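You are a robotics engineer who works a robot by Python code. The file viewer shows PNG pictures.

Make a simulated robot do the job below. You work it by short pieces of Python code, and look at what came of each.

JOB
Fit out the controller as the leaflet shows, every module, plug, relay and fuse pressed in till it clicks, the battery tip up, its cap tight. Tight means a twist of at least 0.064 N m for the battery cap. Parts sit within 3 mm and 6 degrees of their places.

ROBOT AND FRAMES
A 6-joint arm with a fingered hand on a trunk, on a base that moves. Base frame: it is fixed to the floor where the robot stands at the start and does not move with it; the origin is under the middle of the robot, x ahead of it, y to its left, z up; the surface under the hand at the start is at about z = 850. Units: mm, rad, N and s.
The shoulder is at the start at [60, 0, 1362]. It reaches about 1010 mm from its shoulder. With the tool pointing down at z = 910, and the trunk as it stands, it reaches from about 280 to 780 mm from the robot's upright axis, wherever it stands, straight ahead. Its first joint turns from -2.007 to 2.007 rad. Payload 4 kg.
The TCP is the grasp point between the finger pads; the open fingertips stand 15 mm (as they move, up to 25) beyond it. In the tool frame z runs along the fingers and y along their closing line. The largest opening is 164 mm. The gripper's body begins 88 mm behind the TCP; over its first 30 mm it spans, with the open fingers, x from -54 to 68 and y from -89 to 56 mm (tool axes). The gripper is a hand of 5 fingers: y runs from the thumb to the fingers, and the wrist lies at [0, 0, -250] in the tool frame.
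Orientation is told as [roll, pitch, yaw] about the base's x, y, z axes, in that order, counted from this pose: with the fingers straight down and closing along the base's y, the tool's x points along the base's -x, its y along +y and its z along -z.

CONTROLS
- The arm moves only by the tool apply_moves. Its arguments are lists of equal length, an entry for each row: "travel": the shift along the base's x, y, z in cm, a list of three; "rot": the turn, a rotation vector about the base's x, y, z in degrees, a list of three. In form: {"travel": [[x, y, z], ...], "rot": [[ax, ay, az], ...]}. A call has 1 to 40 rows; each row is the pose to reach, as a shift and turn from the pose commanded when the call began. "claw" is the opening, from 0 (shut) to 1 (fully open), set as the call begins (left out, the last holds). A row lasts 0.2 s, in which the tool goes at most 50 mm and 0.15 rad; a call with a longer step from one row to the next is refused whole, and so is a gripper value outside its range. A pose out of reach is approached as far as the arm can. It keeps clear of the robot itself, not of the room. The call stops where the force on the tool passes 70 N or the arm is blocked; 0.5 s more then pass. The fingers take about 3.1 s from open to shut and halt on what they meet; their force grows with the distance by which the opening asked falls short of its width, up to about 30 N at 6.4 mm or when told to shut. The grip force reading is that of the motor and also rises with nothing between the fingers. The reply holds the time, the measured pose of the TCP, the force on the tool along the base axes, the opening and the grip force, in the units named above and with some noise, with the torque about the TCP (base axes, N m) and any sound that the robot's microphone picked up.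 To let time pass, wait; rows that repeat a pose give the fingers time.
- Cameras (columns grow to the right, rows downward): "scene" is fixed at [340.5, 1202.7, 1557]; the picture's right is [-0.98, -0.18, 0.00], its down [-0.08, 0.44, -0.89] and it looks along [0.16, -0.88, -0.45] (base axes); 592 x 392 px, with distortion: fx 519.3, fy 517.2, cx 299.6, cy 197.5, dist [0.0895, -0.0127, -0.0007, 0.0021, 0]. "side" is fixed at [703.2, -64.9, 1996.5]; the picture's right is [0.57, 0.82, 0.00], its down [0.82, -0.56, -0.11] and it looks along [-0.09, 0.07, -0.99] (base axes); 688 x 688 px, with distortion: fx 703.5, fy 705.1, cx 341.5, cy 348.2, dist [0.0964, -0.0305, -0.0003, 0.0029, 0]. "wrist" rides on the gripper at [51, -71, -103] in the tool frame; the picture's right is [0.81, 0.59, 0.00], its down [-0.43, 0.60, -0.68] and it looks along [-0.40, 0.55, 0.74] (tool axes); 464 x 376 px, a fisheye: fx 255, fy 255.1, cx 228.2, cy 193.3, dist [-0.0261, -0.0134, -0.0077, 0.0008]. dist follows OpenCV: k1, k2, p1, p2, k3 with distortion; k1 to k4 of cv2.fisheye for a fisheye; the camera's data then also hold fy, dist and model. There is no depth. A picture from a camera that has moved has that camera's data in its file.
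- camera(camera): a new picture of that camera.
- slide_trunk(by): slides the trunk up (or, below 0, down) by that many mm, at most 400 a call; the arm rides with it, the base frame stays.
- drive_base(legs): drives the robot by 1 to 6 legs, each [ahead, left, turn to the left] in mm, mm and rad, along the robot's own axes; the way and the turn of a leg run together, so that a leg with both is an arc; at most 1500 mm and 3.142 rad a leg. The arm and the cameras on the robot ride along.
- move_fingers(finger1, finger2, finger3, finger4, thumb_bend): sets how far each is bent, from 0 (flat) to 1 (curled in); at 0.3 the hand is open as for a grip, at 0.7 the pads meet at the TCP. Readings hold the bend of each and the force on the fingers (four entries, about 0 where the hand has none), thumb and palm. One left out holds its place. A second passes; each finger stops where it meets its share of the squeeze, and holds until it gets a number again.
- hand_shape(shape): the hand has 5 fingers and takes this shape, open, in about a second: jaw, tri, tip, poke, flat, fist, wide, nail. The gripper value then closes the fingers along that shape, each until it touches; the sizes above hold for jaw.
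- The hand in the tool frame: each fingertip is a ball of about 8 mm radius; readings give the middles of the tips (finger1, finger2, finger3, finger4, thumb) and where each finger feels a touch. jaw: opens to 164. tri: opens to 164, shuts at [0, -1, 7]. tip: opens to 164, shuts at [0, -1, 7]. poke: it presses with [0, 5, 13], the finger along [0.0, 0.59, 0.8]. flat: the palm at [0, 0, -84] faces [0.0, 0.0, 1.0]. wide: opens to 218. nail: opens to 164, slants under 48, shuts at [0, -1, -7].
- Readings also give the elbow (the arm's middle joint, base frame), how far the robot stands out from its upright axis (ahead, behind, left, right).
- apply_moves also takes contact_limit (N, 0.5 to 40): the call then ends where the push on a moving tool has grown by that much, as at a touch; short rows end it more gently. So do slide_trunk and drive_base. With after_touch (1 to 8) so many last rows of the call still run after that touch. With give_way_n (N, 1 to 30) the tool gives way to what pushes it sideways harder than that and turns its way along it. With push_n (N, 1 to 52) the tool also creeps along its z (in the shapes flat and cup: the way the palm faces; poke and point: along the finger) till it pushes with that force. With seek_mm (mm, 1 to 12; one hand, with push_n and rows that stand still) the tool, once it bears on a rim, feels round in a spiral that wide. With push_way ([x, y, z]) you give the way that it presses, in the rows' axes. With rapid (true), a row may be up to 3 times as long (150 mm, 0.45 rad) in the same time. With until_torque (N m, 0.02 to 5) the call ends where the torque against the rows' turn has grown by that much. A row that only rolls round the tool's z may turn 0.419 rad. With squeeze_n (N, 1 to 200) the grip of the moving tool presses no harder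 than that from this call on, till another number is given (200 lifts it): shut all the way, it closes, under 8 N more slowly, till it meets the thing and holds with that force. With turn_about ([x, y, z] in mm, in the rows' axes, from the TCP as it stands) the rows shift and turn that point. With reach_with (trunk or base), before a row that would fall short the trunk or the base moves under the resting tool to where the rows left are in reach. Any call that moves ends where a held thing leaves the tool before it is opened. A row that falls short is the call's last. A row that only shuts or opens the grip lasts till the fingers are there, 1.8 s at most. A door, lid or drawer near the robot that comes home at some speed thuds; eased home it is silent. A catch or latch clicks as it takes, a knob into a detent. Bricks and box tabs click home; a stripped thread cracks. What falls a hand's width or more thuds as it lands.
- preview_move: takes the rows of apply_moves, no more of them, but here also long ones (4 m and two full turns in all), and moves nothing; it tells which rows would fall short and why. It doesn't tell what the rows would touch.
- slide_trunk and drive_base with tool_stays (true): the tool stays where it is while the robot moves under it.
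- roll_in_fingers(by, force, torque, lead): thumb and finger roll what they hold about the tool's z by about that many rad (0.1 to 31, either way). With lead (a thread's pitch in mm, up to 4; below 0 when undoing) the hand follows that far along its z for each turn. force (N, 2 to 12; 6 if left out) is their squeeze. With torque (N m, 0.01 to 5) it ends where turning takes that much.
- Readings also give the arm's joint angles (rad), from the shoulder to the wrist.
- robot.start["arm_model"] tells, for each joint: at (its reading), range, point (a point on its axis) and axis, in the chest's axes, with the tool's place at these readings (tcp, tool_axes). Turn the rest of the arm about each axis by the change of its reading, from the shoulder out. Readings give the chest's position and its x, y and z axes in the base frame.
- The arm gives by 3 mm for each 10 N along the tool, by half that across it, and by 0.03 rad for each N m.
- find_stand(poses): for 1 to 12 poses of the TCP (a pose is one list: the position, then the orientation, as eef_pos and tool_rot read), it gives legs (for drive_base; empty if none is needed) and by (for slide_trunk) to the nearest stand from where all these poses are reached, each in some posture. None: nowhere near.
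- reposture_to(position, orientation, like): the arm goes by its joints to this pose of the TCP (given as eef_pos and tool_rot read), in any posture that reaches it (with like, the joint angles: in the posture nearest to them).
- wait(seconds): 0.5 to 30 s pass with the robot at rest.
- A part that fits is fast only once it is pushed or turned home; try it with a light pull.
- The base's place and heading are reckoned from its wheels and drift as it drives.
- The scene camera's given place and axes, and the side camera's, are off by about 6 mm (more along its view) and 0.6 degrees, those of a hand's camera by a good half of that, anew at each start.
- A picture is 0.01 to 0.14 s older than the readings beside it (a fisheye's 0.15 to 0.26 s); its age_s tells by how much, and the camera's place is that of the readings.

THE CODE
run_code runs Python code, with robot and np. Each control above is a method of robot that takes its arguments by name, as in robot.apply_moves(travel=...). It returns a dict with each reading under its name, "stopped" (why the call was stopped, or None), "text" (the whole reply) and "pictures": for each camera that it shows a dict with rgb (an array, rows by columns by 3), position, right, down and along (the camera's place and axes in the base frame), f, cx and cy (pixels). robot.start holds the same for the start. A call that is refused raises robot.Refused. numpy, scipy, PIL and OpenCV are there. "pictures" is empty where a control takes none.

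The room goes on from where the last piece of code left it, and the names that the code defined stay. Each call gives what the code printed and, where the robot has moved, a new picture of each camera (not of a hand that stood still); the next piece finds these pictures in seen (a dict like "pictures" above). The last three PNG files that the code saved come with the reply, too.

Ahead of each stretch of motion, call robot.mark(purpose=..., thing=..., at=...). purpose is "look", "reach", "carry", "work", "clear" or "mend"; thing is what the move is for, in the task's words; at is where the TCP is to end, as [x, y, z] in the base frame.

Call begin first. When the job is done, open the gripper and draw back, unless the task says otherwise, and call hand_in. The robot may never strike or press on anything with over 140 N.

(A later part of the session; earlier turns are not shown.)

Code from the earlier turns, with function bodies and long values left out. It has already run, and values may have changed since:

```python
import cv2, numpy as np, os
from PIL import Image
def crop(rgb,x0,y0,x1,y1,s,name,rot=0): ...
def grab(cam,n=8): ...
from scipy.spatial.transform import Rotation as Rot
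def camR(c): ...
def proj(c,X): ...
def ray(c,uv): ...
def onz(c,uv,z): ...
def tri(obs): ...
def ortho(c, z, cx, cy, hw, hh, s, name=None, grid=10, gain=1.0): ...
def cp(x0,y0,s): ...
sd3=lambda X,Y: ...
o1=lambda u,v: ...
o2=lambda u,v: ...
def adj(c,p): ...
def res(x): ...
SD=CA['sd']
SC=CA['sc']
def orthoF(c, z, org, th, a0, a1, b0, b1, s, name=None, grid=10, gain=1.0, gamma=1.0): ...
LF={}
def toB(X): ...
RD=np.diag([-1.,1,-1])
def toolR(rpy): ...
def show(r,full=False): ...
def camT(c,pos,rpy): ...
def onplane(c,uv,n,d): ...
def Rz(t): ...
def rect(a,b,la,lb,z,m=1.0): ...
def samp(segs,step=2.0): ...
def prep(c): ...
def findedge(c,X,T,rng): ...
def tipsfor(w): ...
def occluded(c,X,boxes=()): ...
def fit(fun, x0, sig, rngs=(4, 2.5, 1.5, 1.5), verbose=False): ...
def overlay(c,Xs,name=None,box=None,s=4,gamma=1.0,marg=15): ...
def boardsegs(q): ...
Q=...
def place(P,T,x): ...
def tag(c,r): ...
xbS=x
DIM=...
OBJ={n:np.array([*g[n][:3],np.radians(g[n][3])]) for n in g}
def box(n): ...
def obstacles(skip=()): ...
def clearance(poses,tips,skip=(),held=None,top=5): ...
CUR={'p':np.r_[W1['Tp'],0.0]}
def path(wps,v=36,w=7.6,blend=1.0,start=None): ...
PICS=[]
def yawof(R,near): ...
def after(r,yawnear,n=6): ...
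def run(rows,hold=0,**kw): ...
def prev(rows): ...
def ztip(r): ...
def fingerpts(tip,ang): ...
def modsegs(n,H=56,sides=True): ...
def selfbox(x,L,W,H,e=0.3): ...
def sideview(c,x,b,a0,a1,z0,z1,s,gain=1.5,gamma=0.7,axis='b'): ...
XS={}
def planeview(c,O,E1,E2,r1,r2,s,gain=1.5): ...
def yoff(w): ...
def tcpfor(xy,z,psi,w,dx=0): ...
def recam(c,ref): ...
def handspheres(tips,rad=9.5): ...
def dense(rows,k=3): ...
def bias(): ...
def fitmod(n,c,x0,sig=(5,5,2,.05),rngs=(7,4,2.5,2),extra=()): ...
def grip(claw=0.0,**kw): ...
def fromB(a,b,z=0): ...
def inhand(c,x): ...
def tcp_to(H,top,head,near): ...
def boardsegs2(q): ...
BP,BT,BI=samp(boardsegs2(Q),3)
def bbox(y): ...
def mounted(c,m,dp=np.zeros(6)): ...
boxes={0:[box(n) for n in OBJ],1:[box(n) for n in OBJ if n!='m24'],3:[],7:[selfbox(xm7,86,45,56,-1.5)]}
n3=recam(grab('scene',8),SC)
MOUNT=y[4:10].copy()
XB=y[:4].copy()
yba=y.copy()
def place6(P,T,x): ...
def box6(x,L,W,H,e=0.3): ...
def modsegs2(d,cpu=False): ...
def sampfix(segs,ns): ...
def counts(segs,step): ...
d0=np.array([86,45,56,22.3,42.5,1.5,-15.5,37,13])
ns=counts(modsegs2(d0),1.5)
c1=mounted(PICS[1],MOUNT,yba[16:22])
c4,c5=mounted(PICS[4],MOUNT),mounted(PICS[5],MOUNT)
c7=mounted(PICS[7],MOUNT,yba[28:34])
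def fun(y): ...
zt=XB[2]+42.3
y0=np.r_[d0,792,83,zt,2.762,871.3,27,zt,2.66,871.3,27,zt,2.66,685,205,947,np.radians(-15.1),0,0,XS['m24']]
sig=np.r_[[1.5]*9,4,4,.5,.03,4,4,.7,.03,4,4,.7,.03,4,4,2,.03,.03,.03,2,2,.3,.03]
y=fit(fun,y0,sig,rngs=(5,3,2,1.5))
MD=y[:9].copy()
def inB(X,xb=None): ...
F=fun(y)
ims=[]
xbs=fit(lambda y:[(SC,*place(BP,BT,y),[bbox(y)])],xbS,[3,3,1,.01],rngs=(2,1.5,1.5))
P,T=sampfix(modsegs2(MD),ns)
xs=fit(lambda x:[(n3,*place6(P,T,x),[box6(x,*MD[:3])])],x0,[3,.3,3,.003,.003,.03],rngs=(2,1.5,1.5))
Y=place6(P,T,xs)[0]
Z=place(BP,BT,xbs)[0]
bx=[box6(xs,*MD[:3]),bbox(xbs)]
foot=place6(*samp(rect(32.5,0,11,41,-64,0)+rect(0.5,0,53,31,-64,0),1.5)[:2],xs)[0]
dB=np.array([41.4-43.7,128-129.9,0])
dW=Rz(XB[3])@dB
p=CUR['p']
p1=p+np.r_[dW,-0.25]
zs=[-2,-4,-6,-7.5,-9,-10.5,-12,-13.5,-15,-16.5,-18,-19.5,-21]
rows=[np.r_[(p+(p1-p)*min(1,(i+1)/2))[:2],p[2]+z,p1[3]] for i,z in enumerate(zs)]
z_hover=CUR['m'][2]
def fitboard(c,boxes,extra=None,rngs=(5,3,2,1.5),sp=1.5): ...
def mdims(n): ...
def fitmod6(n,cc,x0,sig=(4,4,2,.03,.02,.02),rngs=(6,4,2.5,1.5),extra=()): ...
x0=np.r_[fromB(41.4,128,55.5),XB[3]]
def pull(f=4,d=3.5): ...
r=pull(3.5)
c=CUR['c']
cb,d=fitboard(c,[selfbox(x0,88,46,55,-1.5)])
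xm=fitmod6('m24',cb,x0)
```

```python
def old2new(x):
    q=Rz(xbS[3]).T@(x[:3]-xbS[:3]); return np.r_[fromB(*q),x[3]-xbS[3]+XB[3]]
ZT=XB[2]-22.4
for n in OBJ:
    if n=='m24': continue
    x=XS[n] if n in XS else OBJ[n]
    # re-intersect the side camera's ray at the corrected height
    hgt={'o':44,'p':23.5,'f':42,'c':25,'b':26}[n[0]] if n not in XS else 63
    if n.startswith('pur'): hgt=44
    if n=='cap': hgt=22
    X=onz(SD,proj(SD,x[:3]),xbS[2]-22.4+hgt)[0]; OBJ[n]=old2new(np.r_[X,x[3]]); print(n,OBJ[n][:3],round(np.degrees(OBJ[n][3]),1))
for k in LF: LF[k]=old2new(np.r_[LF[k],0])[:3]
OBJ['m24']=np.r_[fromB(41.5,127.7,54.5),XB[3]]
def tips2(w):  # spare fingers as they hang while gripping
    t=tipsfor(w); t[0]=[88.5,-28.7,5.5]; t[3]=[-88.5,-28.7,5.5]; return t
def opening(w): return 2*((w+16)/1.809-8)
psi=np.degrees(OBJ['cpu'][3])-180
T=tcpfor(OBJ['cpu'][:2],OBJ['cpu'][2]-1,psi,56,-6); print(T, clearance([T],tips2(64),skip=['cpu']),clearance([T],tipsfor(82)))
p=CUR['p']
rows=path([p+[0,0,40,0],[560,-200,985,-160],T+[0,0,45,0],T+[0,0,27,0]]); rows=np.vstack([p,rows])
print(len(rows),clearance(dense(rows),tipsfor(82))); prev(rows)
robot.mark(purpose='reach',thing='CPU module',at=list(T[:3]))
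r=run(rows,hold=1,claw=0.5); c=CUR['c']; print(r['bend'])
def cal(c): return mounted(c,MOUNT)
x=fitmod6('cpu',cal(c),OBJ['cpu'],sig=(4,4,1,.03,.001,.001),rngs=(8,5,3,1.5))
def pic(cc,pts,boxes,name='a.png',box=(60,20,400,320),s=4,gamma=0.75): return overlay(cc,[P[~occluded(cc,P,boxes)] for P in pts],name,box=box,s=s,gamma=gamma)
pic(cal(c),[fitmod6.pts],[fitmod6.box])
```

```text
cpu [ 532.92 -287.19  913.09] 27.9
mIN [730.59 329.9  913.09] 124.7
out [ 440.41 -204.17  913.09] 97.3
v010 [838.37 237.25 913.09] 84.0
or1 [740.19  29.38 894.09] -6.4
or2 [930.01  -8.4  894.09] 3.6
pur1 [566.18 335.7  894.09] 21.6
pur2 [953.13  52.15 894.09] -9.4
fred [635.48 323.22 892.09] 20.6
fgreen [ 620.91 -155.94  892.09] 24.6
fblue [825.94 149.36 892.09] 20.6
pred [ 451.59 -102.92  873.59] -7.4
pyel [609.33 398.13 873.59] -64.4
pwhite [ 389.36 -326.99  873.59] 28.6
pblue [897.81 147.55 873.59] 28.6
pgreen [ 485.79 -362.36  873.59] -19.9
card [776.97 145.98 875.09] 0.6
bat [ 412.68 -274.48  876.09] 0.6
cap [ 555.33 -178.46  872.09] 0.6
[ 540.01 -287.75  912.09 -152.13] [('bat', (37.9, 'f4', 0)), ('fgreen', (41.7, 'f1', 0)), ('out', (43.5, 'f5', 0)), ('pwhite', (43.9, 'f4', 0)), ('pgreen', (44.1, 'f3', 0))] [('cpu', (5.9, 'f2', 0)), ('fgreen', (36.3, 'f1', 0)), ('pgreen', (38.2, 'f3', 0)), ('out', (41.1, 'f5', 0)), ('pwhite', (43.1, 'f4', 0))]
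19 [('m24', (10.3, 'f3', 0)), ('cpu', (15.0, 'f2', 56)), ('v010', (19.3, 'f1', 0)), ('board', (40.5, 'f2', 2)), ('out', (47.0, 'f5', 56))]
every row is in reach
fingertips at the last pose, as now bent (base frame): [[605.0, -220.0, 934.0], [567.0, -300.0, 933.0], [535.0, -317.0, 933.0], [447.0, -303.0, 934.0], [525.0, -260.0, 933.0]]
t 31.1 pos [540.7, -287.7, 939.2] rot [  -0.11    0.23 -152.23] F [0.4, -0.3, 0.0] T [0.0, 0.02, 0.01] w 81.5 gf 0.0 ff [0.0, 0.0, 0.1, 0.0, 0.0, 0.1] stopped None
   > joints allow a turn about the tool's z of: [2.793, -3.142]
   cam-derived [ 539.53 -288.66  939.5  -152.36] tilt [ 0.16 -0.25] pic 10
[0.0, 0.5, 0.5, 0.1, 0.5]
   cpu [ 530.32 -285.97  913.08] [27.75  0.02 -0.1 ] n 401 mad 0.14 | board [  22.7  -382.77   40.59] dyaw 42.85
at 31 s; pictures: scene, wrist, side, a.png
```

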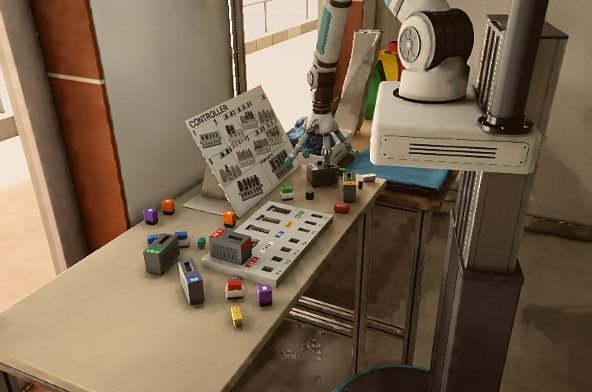

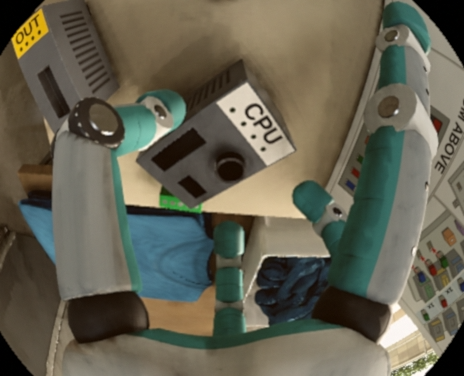

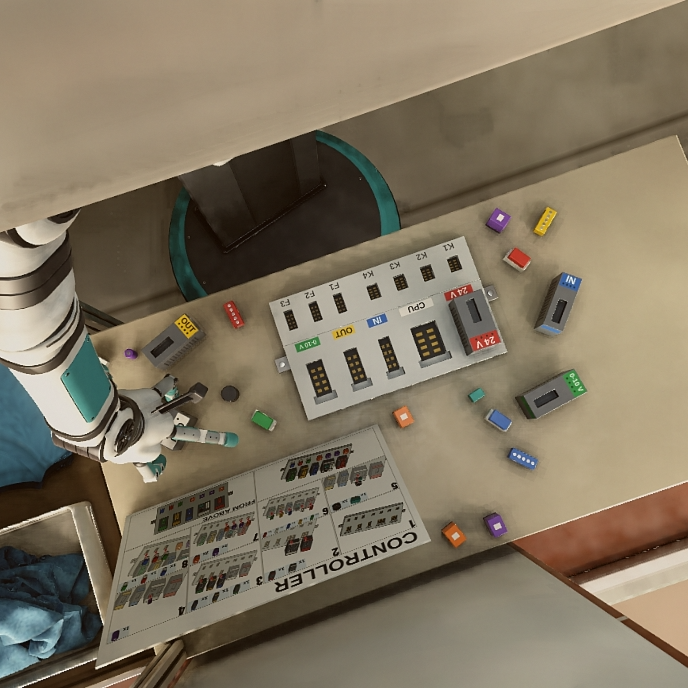

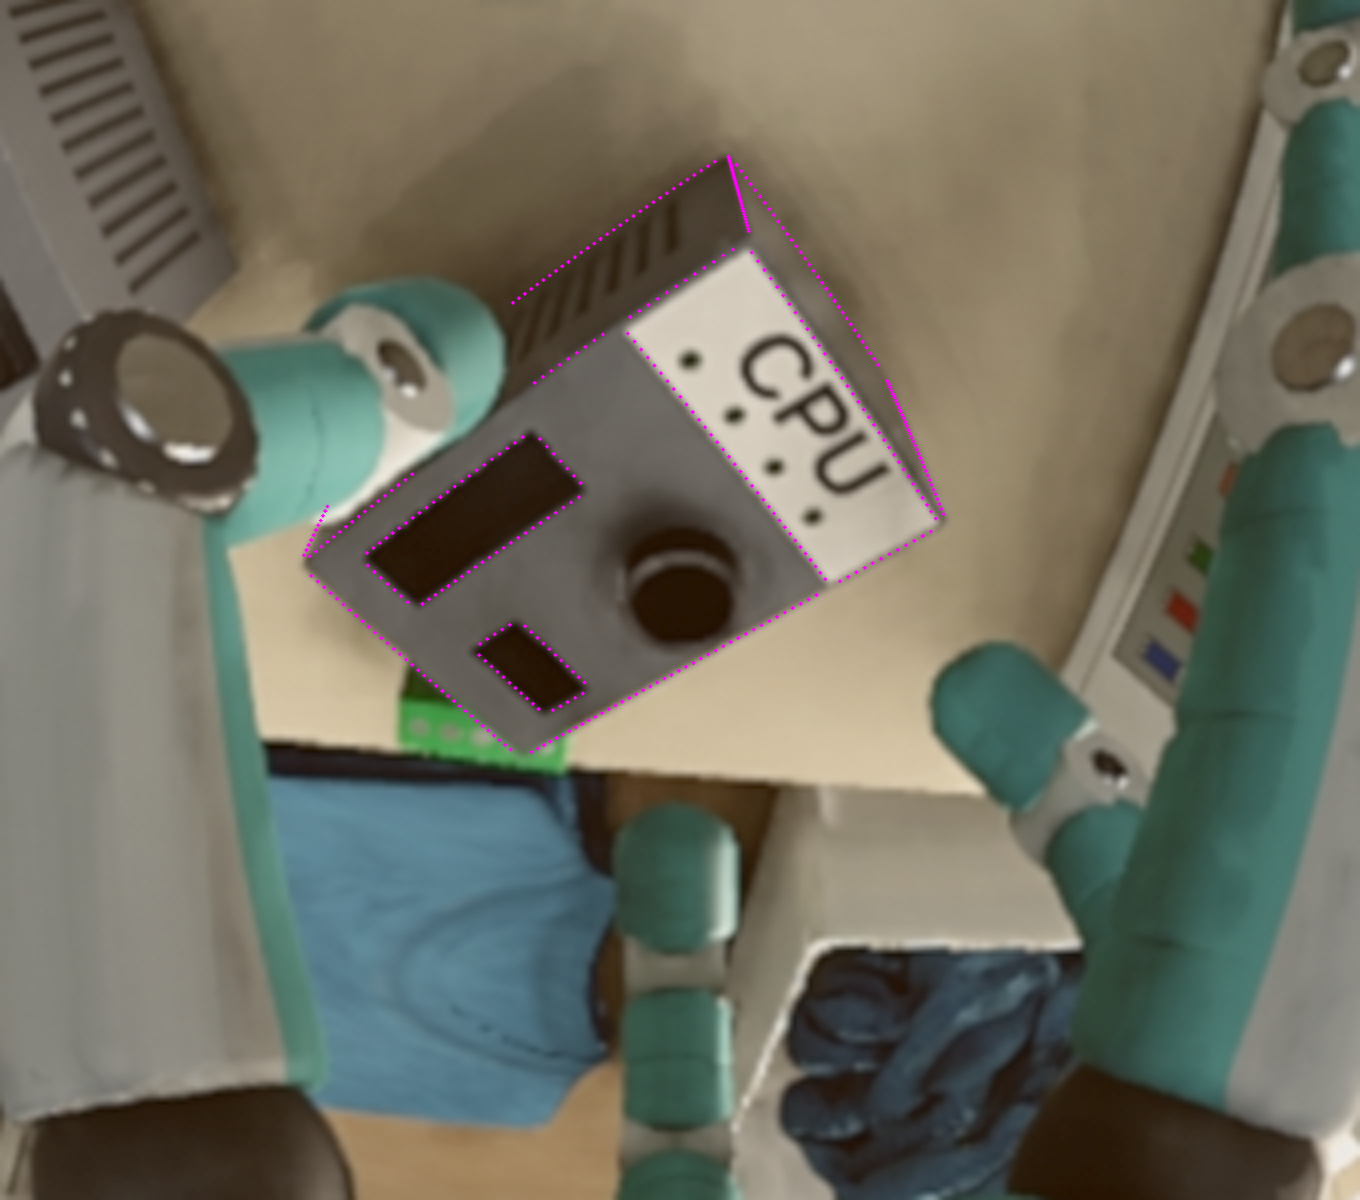

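```python
print(r['fingertips'])
def tcpfor(xy,z,psi,w,dx=0):
    R=Rz(np.radians(psi))@RD; p=np.array([xy[0],xy[1],0])-R@np.array([dx,yoff(w),0]); return np.array([p[0],p[1],z,psi])
def pickmod(n,x,dx=-6,depth=1.0,nm=''):
    W=DIM[n][1]; psi=np.degrees(x[3])-180; psi+=360*round((CUR['p'][3]-psi)/360)
    T=tcpfor(x[:2],x[2]-depth,psi,W,dx); b=bias(); b[2]=0
    rows=path([T+b],v=14); print(T,len(rows),clearance(dense(rows)-b,tipsfor(opening(W)+12),top=3))
    r=run(rows,claw=(opening(W)+12)/164); c=CUR['c']
    x2=fitmod6(n,cal(c),x[:4],sig=(4,4,2,.03,.001,.001),rngs=(8,5,3,1.5)); h=inhand(c,x2); print('   in hand',h)
    if np.abs(h[:2]-[dx,yoff(W)]).max()>5 or fit.mad>0.3: print('NOT GRIPPED'); return None
    r=grip(0.0); c=CUR['c']; x2=fitmod6(n,cal(c),x2[:4],sig=(4,4,2,.03,.02,.02)); h=inhand(c,x2); print('   in hand',h); return h
OBJ['cpu']=x[:4].copy()
H=pickmod('cpu',x)
pic(cal(CUR['c']),[fitmod6.pts],[fitmod6.box]);
```

```text
[[113.1, -37.3, -11.1], [29.0, 38.7, 6.8], [-29.0, 38.6, 7.0], [-106.9, -35.0, -7.0], [-0.2, -49.2, 6.6]]
[ 537.4  -286.54  912.08 -152.25] 4 [('cpu', (3.4, 'f2', 11)), ('fgreen', (34.9, 'f1', 11)), ('pgreen', (39.6, 'f3', 11))]
t 32.2 pos [538.1, -283.8, 911.9] rot [  -0.06    0.23 -151.78] F [0.5, 1.0, 0.3] T [-0.02, 0.03, 0.01] w 75.4 gf 0.1 ff [0.1, 0.1, 0.0, 0.0, 0.0, 0.0] stopped None
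   > joints allow a turn about the tool's z of: [2.793, -3.142]
   cam-derived [ 537.35 -285.99  912.34 -151.88] tilt [ 0.03 -0.08] pic 11
   cpu [ 530.13 -287.01  911.34] [27.91 -0.13 -0.11] n 409 mad 0.16 | board [  22.79 -383.82   38.85] dyaw 43.01
   in hand [ -6.85  -2.51   0.99 179.79]
t 33.9 pos [538.3, -283.4, 911.5] rot [  -0.06    0.23 -151.78] F [-0.5, -0.1, 0.3] T [0.0, -0.06, 0.03] w 59.3 gf 29.5 ff [0.0, 15.1, 14.0, 0.1, 29.1, 0.1] stopped None
   > mean force: [0.05, -0.13, 0.13]
   > touch: [-, [19.2, 26.1, 5.7], [-20.0, 25.1, 5.8], -, [-0.1, -30.8, 5.0]]
   > joints allow a turn about the tool's z of: [2.793, -3.142]
   cam-derived [ 537.61 -285.68  911.91 -151.89] tilt [ 0.04 -0.12] pic 12
   tips [[99.4, -33.6, -0.2], [19.2, 29.5, 6.8], [-20.2, 30.3, 6.0], [-101.0, -33.0, -1.3], [0.1, -36.7, 5.0]] [0.18, 0.57, 0.57, 0.17, 0.55]
   cpu [ 530.03 -285.92  913.86] [28.23  0.01  0.05] n 358 mad 0.11 | board [  22.4  -382.79   41.37] dyaw 43.33
   in hand [ -6.8   -3.36  -1.96 180.12]
at 34 s; pictures: scene, wrist, side, a.png
```

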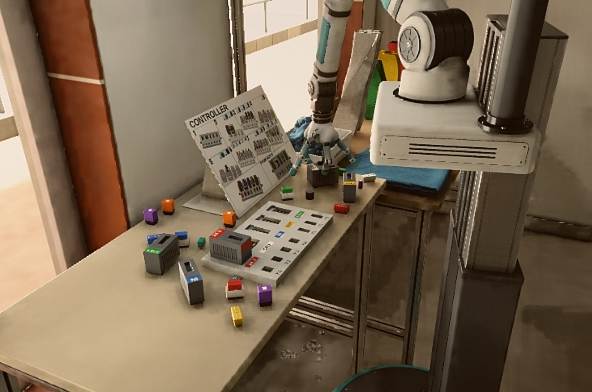

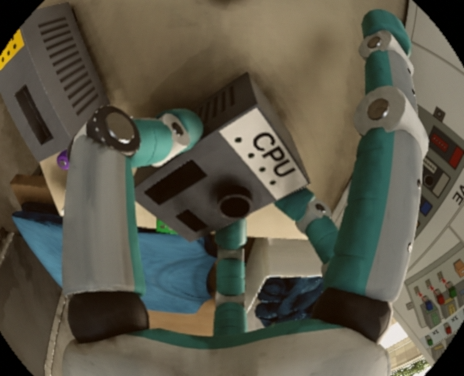

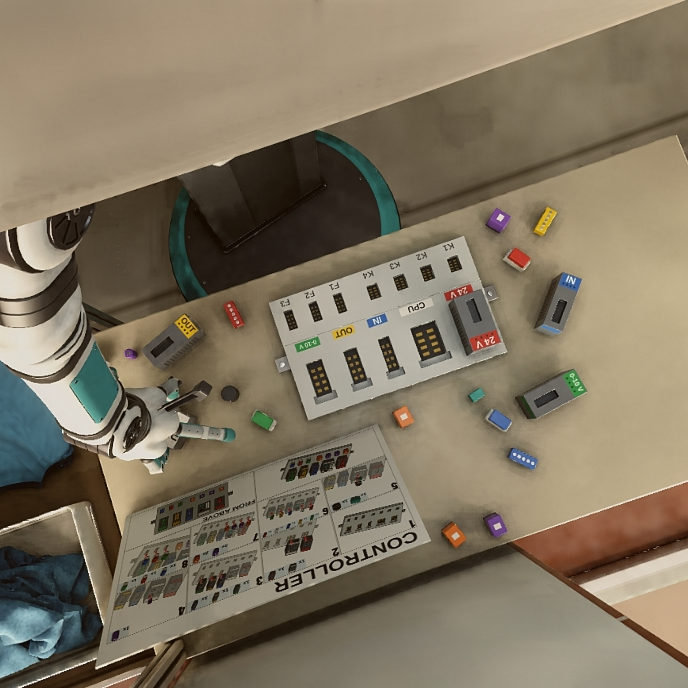

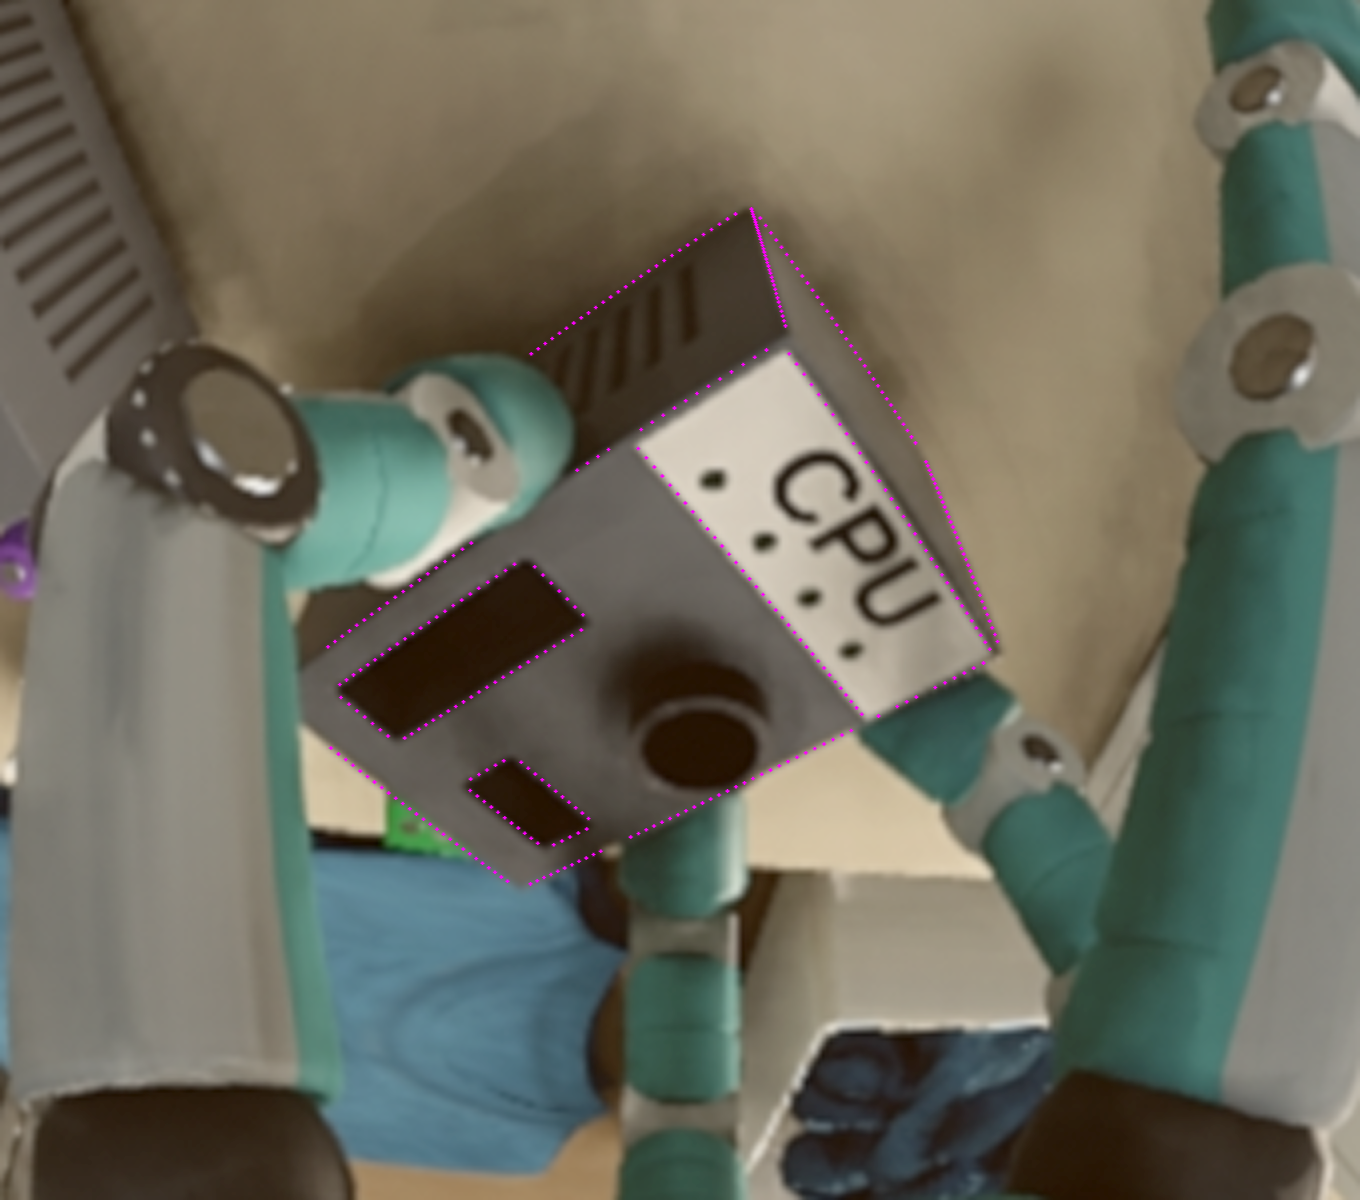

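```python
MB=dict(m24=128,cpu=55.5,mIN=-11,out=-68,v010=-129)
def placedboxes(skip=()): return [ (box(n)[0],box(n)[1],box(n)[2]+0.8) for n in OBJ if n not in skip]
def carrymod(n,H,via,thing,lift=18):
    W=DIM[n][1]; T=tcp_to(H,fromB(41.4,MB[n],63+9),np.degrees(XB[3]),-195); p=CUR['p']
    rows=path([p+[0,0,lift,0]]+via+[T+[0,0,24,0],T])
    held=(H[:3]+[-44,-W/2,0],H[:3]+[44,W/2,63])
    cl=clearance(dense(rows)[3:],tips2(opening(W)-4),skip=[n,'table'],held=held); print(T,len(rows),cl)
    if cl[0][1][0]<4: print('NOT MOVED'); return
    robot.mark(purpose='carry',thing=thing,at=list(T[:3]-[0,0,17]))
    r=run(rows,hold=2); return measmod(n,H)
def measmod(n,H):
    c=CUR['c']; W=DIM[n][1]
    x0=np.r_[c['Tp']+c['TR']@H[:3],np.radians(H[3]+CUR['m'][3])]
    bx=placedboxes([n])+[selfbox(x0,88,W,63,-1.5)]
    def extra(cc):
        out=[]
        for m in DONE:
            if m in MB:
                S=modsegs2(mdims(m),m=='cpu'); P,T=sampfix(S,counts(S,3)); out.append((cc,*place(P,T,OBJ[m]),placedboxes([n,m])+[bx[-1],selfbox(OBJ[m],*mdims(m)[:3])]))
        return out
    cb,d=fitboard(c,bx,extra); x=fitmod6(n,cb,x0+np.r_[d[:3],0],extra=placedboxes([n]))
    foot=inB(place6(np.array([[6,0,-63.]]),np.zeros((1,3)),x)[0][0])-[6,0,0]; print('   foot',foot)
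    pic(cb,[fitmod6.pts,place(BP,BT,XB)[0]],[fitmod6.box,bbox(XB)]+placedboxes([n]),box=(20,0,440,320),s=3.4)
    return x,foot,d
DONE=['m24']
out=carrymod('cpu',H,[[560,-220,985,-158],[645,60,980,-190]],'CPU module',lift=25)
```

```text
[ 668.22  127.27  942.53 -195.22] 16 [('m24', (7.6, 'f5', 44)), ('board', (9.0, 'held', 44)), ('out', (25.1, 'held', 4)), ('fgreen', (30.3, 'held', 16)), ('cap', (32.4, 'held', 4))]
t 38.3 pos [669.9, 126.7, 942.0] rot [  0.06  -0.17 164.9 ] F [0.5, -0.4, -2.3] T [-0.02, 0.02, 0.0] w 59.0 gf 30.1 ff [0.0, 16.3, 16.3, 0.0, 32.5, 0.0] stopped None
   > mean force: [-0.02, 0.37, -2.35]
   > touch: [-, [19.3, 23.5, 5.7], [-19.9, 23.4, 5.9], -, [-0.4, -32.9, 5.7]]
   > joints allow a turn about the tool's z of: [1.047, -4.887]
   cam-derived [ 669.29  126.41  944.57 -195.12] tilt [-0.03  0.2 ] pic 13
   board fit: cam shift [ 1.01  0.94 -0.28] [-0.11 -0.13  0.09] n 527 mad 0.14
   cpu [665.22 133.99 945.94] [-14.7   -0.96   0.93] n 358 mad 0.12 | board [43.55 57.83 73.45] dyaw 0.39
   foot [42.84 56.59 10.4 ]
at 38 s; pictures: scene, wrist, side, a.png
```

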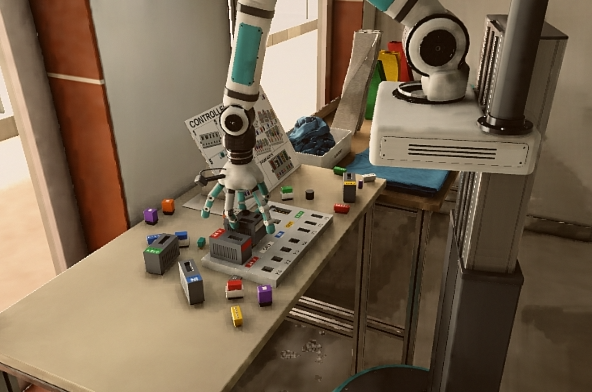

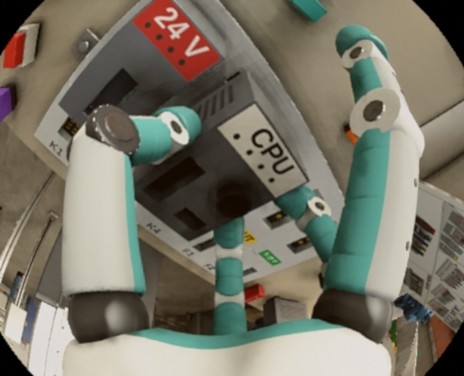

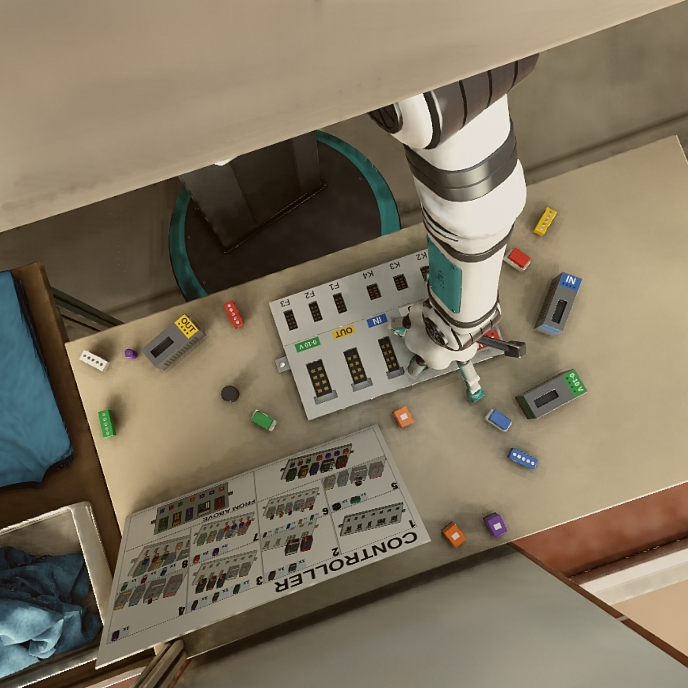

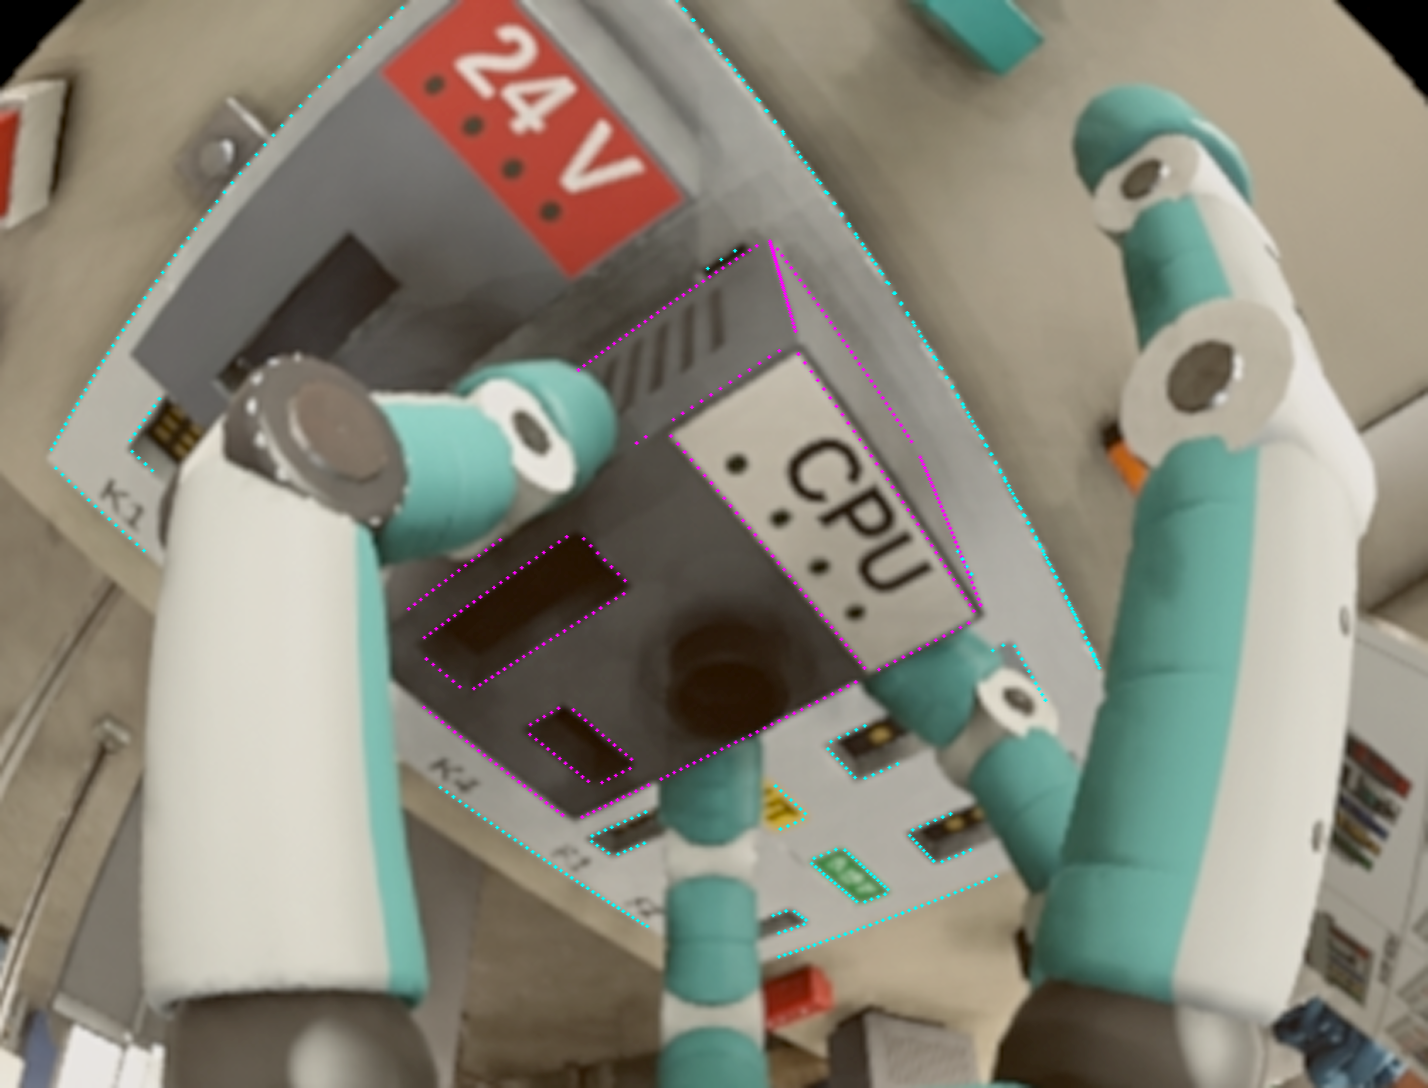

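```python
keys=['mb','kb','fb','ka','a0','a1','a2','kl','kw','fl','fw','la','ll','lw','hd','st','BL','BW','mw']
def unpack(v):
    q=dict(Q); i=0
    for k in keys:
        n=np.size(Q[k]); q[k]=v[i:i+n] if n>1 else v[i]; i+=n
    return q,i
v0=np.concatenate([np.atleast_1d(Q[k]).astype(float) for k in keys]); nsB=counts(boardsegs2(Q),3); nq=len(v0)
def fun(y):
    q,i=unpack(y); P,T=sampfix(boardsegs2(q),nsB); out=[]
    out.append((SD,*place(P,T,y[i:i+4]),[bbox(y[i:i+4])]))
    for k,j in enumerate([0,1]): out.append((mounted(PICS[j],MOUNT,y[i+4+6*k:i+10+6*k]),*place(P,T,XB),[bbox(XB)]+boxes[j]))
    return out
y=fit(fun,np.r_[v0,xbS,yba[10:22]],np.r_[[0.8]*nq,1,1,.01,.005,([1]*3+[.0015]*3)*2],rngs=(2,1.5,1.5))
q,i=unpack(y); print({k:np.round(q[k],2) for k in keys},fit.mad); print(y[i:])
```

```text
{'mb': array([ 127.51,   55.44,  -11.46,  -68.32, -129.25]), 'kb': array([137.31,  91.32,  45.35,  -0.65]), 'fb': array([ -58.57, -100.51, -142.45]), 'ka': np.float64(-61.62), 'a0': np.float64(14.6), 'a1': np.float64(68.0), 'a2': np.float64(80.4), 'kl': np.float64(23.04), 'kw': np.float64(17.95), 'fl': np.float64(31.68), 'fw': np.float64(13.83), 'la': np.float64(-15.25), 'll': np.float64(13.81), 'lw': np.float64(0.63), 'hd': np.float64(2.3), 'st': np.float64(12.84), 'BL': np.float64(199.98), 'BW': np.float64(334.88), 'mw': array([44.95, 54.92, 30.97, 34.94, 38.71])} 0.132508895249491
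[610.72  91.03 874.11  -0.27  -0.35  -0.31  -0.7    0.    -0.     0.    -0.34  -0.42  -0.99   0.    -0.     0.  ]
at 38 s; pictures: none, as the robot has not moved
```

```python
Q=q; BP,BT,BI=samp(boardsegs2(Q),3)
MB=dict(m24=127.5,cpu=55.5,mIN=-11.45,out=-68.35,v010=-129.3); OBJ['m24']=np.r_[fromB(41.5,127.5,54.5),XB[3]]
x,foot,d=measmod('cpu',H)
def insert(dB,dyaw,h,seat,lim=9,over=2.5,step=1.5):
    # h: height of the foot over the rim; seat: depth of the socket
    dW=Rz(XB[3])@np.r_[dB,0]; p=CUR['p']; p1=p+np.r_[dW,dyaw]; z0=CUR['m'][2]
    zs=[]; z=0
    while z<h+seat+over: z+=2.0 if z<h-4 else step; zs.append(z)
    rows=[np.r_[(p+(p1-p)*min(1,(i+1)/2))[:2],p[2]-z,p[3]+dyaw*min(1,(i+1)/2)] for i,z in enumerate(zs)]
    r=run(rows,contact_limit=lim); print('   sunk %.1f of %.1f'%(z0-CUR['m'][2],h+seat), 'SNAP' if 'heard' in r['text'] else 'no sound'); return r
robot.mark(purpose='work',thing='CPU module',at=list(CUR['p'][:3]-[0,0,18]))
r=insert([41.5-foot[0],MB['cpu']-foot[1]],-np.degrees(x[3]-XB[3])*0.7,foot[2],8.5,over=4)
x,foot,d=measmod('cpu',H)
if 'snap' in r['text']: r=pull(3.5)
```

```text
board fit: cam shift [ 0.97  0.74 -0.17] [-0.09 -0.14  0.09] n 525 mad 0.15
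   cpu [665.19 133.79 946.04] [-14.7   -0.94   0.92] n 359 mad 0.12 | board [43.57 57.63 73.56] dyaw 0.39
   foot [42.87 56.41 10.5 ]
t 41.6 pos [667.2, 126.5, 924.3] rot [ -0.11   0.06 164.38] F [1.8, -1.3, -3.2] T [0.08, -0.08, -0.02] w 59.5 gf 30.8 ff [0.1, 16.7, 17.0, 0.0, 32.8, 0.0] stopped stopped in row 14: the force on the tool changed by as much as was asked; the commanded pose now lies on the row's line, as far along as the tool got
   > touch: [-, [20.9, 22.7, 6.0], [-19.8, 23.4, 6.2], -, [0.1, -33.3, 6.1]]
   > joints allow a turn about the tool's z of: [1.047, -4.887]
   > heard: snap
   > stopped in row 14: the force on the tool changed by as much as was asked; the commanded pose now lies on the row's line, as far along as the tool got
   cam-derived [ 667.63  125.71  926.17 -195.58] tilt [ 0.05 -0.07] pic 14
   sunk 18.4 of 19.0 SNAP
   board fit: cam shift [-0.26 -0.35 -0.32] [-0.07 -0.08  0.1 ] n 515 mad 0.14
   cpu [662.81 132.59 927.27] [-15.02  -0.58   0.18] n 344 mad 0.10 | board [41.59 55.86 54.78] dyaw 0.08
   foot [41.57 55.2  -8.21]
t 42.8 pos [667.1, 126.3, 924.5] rot [ -0.11   0.06 164.32] F [3.5, -1.4, -2.5] T [0.06, -0.04, -0.03] w 59.7 gf 30.0 ff [0.0, 16.4, 17.1, 0.0, 32.9, 0.0] stopped stopped in row 3: the force on the tool changed by as much as was asked; the commanded pose now lies on the row's line, as far along as the tool got
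   > touch: [-, [21.0, 23.1, 6.1], [-20.7, 21.6, 5.8], -, [0.4, -33.9, 6.7]]
   > joints allow a turn about the tool's z of: [1.047, -4.887]
   > stopped in row 3: the force on the tool changed by as much as was asked; the commanded pose now lies on the row's line, as far along as the tool got
   cam-derived [ 667.56  125.53  926.34 -195.7 ] tilt [ 0.1  -0.14] pic 15
   rose 0.16764239438839468
at 43 s; pictures: scene, wrist, side, a.png
```

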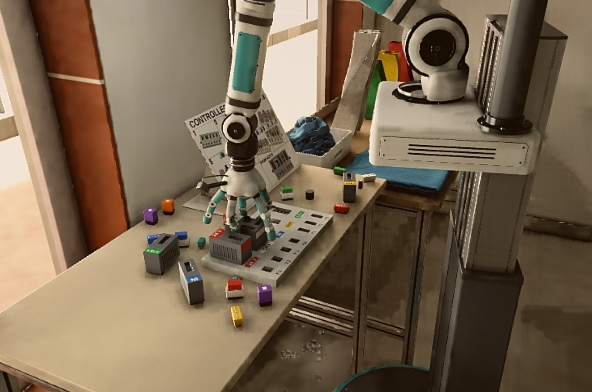

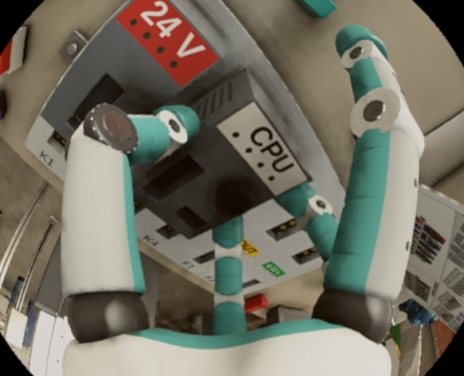

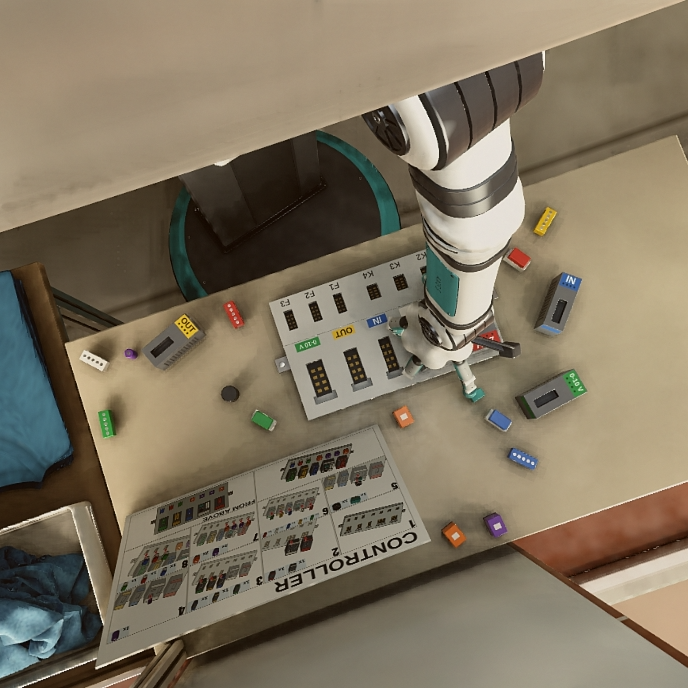

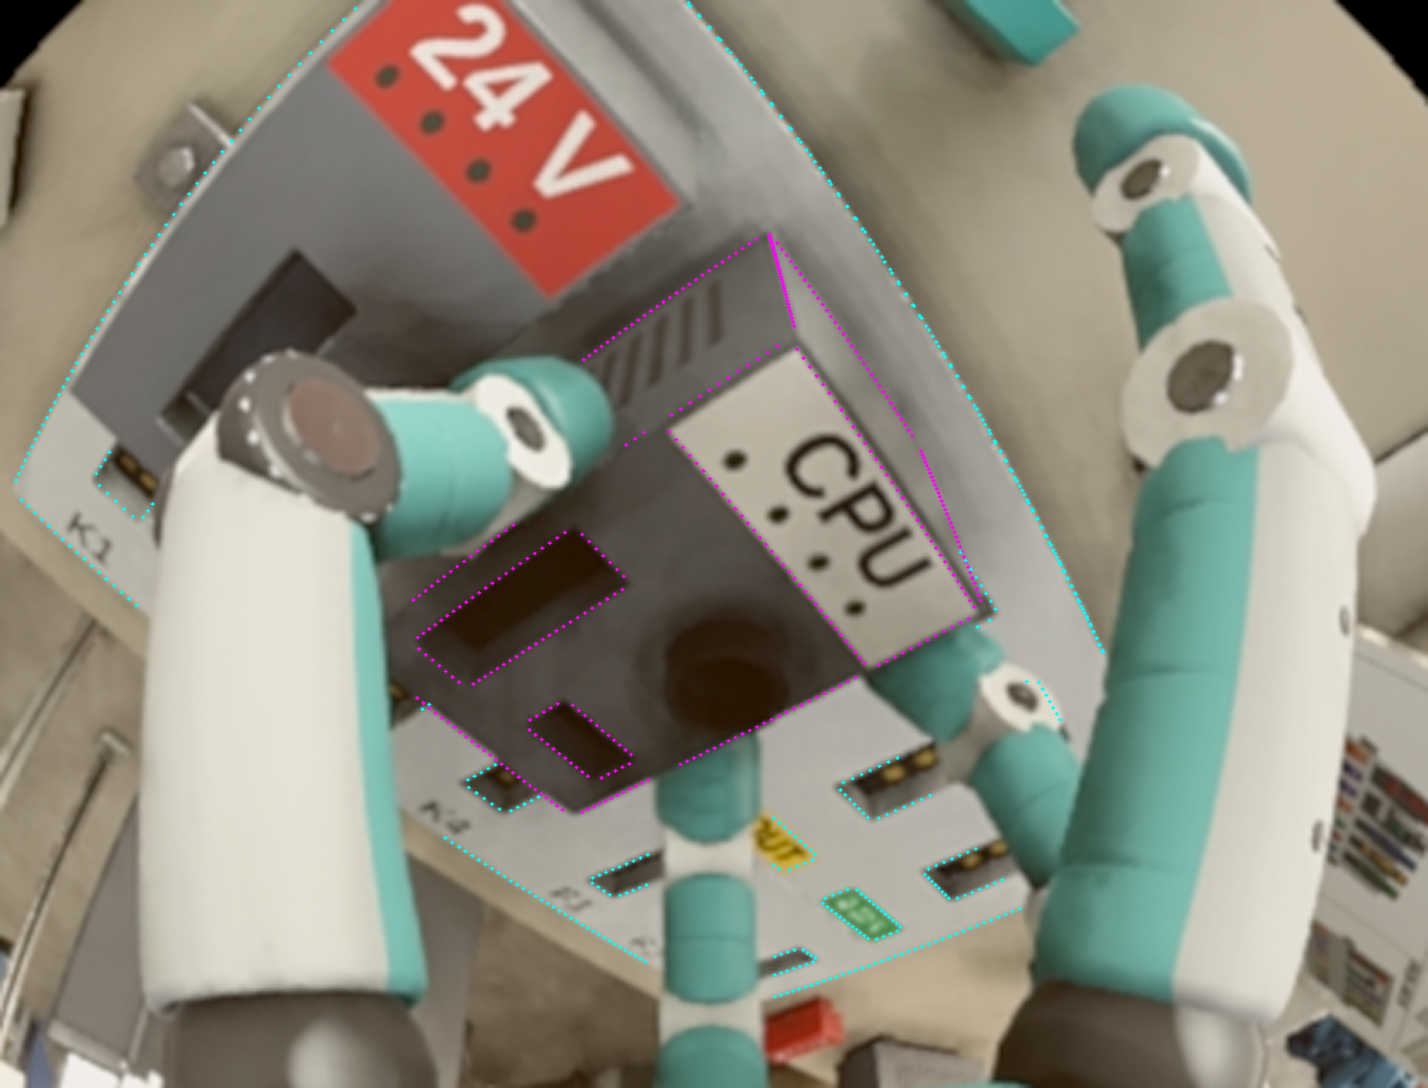

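```python
def seated(n): OBJ[n]=np.r_[fromB(41.5,MB[n],54.6),XB[3]]; DONE.append(n)
seated('cpu')
OBJ['neck']=np.r_[fromB(41.5+3.5,55.5-12.5,54.6+9),XB[3]]; DIM['neck']=(19,19,9)
def gomod(n,rel,via,thing,psi_near,dx=-6,lift=38):
    W=DIM[n][1]; psi=np.degrees(OBJ[n][3])-180; psi+=360*round((psi_near-psi)/360)
    T=tcpfor(OBJ[n][:2],OBJ[n][2]-1,psi,W,dx); p=CUR['p']
    rows=path([p+[0,0,lift,0]]+via+[T+[0,0,42,0],T+[0,0,27,0]]); rows=np.vstack([p,rows])
    print(T,len(rows),clearance(dense(rows)[8:],tipsfor(rel)),'at grip',clearance([T],tips2(opening(W)),skip=[n],top=2))
    robot.mark(purpose='reach',thing=thing,at=list(T[:3]))
    r=run(rows,hold=1,claw=rel/164); c=CUR['c']; print(r['bend'])
    x=fitmod6(n,cal(c),OBJ[n],sig=(4,4,1,.03,.001,.001),rngs=(8,5,3,1.5)); pic(cal(c),[fitmod6.pts],[fitmod6.box]); return x
x=gomod('mIN',66.5,[[700,230,972,-125]],'IN module',-55)
if fit.mad<0.22 and np.linalg.norm(x[:2]-OBJ['mIN'][:2])<5:
    OBJ['mIN']=x[:4].copy(); H=pickmod('mIN',x); pic(cal(CUR['c']),[fitmod6.pts],[fitmod6.box],'b.png')
```

```text
[729.25 336.27 912.09 -55.25] 23 [('neck', (13.4, 'f3', 5)), ('cpu', (15.9, 'f2', 0)), ('m24', (17.0, 'f5', 0)), ('mIN', (18.0, 'f3', 60)), ('fred', (47.4, 'f5', 60))] at grip [('board', (31.8, 'f4', 0)), ('m24', (33.9, 'f4', 0))]
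t 48.4 pos [728.6, 338.4, 938.1] rot [ -0.46  -0.11 -55.12] F [0.7, -0.2, 0.6] T [-0.05, -0.02, 0.04] w 67.5 gf 0.1 ff [0.0, 0.0, 0.0, 0.0, 0.0, 0.0] stopped None
   > joints allow a turn about the tool's z of: [3.142, -2.793]
   cam-derived [727.   338.54 938.45 -55.18] tilt [-0.24  0.3 ] pic 16
[0.02, 0.54, 0.54, 0.05, 0.53]
   mIN [732.59 330.41 911.99] [124.02  -0.03   0.03] n 337 mad 0.09 | board [ 57.43 265.03  39.5 ] dyaw 139.12
[731.33 336.81 910.99 -55.98] 4 [('mIN', (2.5, 'f2', 6)), ('m24', (25.8, 'f4', 7)), ('fred', (38.7, 'f5', 11))]
t 49.7 pos [733.9, 334.6, 909.3] rot [ -0.11   0.23 -55.63] F [-0.6, -0.1, -0.7] T [-0.01, 0.01, -0.03] w 49.3 gf 0.0 ff [0.0, 0.0, 0.0, 0.0, 0.1, 0.0] stopped None
   > joints allow a turn about the tool's z of: [3.142, -2.793]
   cam-derived [731.24 335.39 910.14 -55.8 ] tilt [0.31 0.1 ] pic 17
   mIN [731.39 328.48 913.2 ] [124.14  -0.01  -0.01] n 305 mad 0.10 | board [ 56.77 262.85  40.71] dyaw 139.24
   in hand [ -5.78  -3.75  -3.1  179.94]
t 51.4 pos [733.8, 334.6, 908.9] rot [ -0.11   0.23 -55.63] F [-0.3, 0.2, 0.6] T [-0.01, 0.0, -0.01] w 32.7 gf 30.2 ff [0.0, 15.0, 14.0, 0.0, 29.0, 0.0] stopped None
   > mean force: [-0.11, 0.09, 0.17]
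   > touch: [-, [11.9, 13.9, 6.4], [-11.9, 14.1, 4.7], -, [-0.2, -18.3, 6.1]]
   > joints allow a turn about the tool's z of: [3.142, -2.793]
   cam-derived [731.16 335.43 909.75 -55.78] tilt [0.32 0.09] pic 18
   tips [[99.8, -32.1, 0.1], [10.8, 19.2, 5.6], [-11.9, 19.5, 5.3], [-99.6, -32.0, -0.1], [0.1, -23.3, 6.3]] [0.17, 0.64, 0.64, 0.17, 0.62]
   mIN [732.08 329.22 914.76] [123.76   0.23   0.3 ] n 281 mad 0.12 | board [ 57.26 263.74  42.28] dyaw 138.86
   in hand [ -5.63  -2.72  -5.05 179.54]
at 51 s; pictures: scene, wrist, side, a.png, b.png
```

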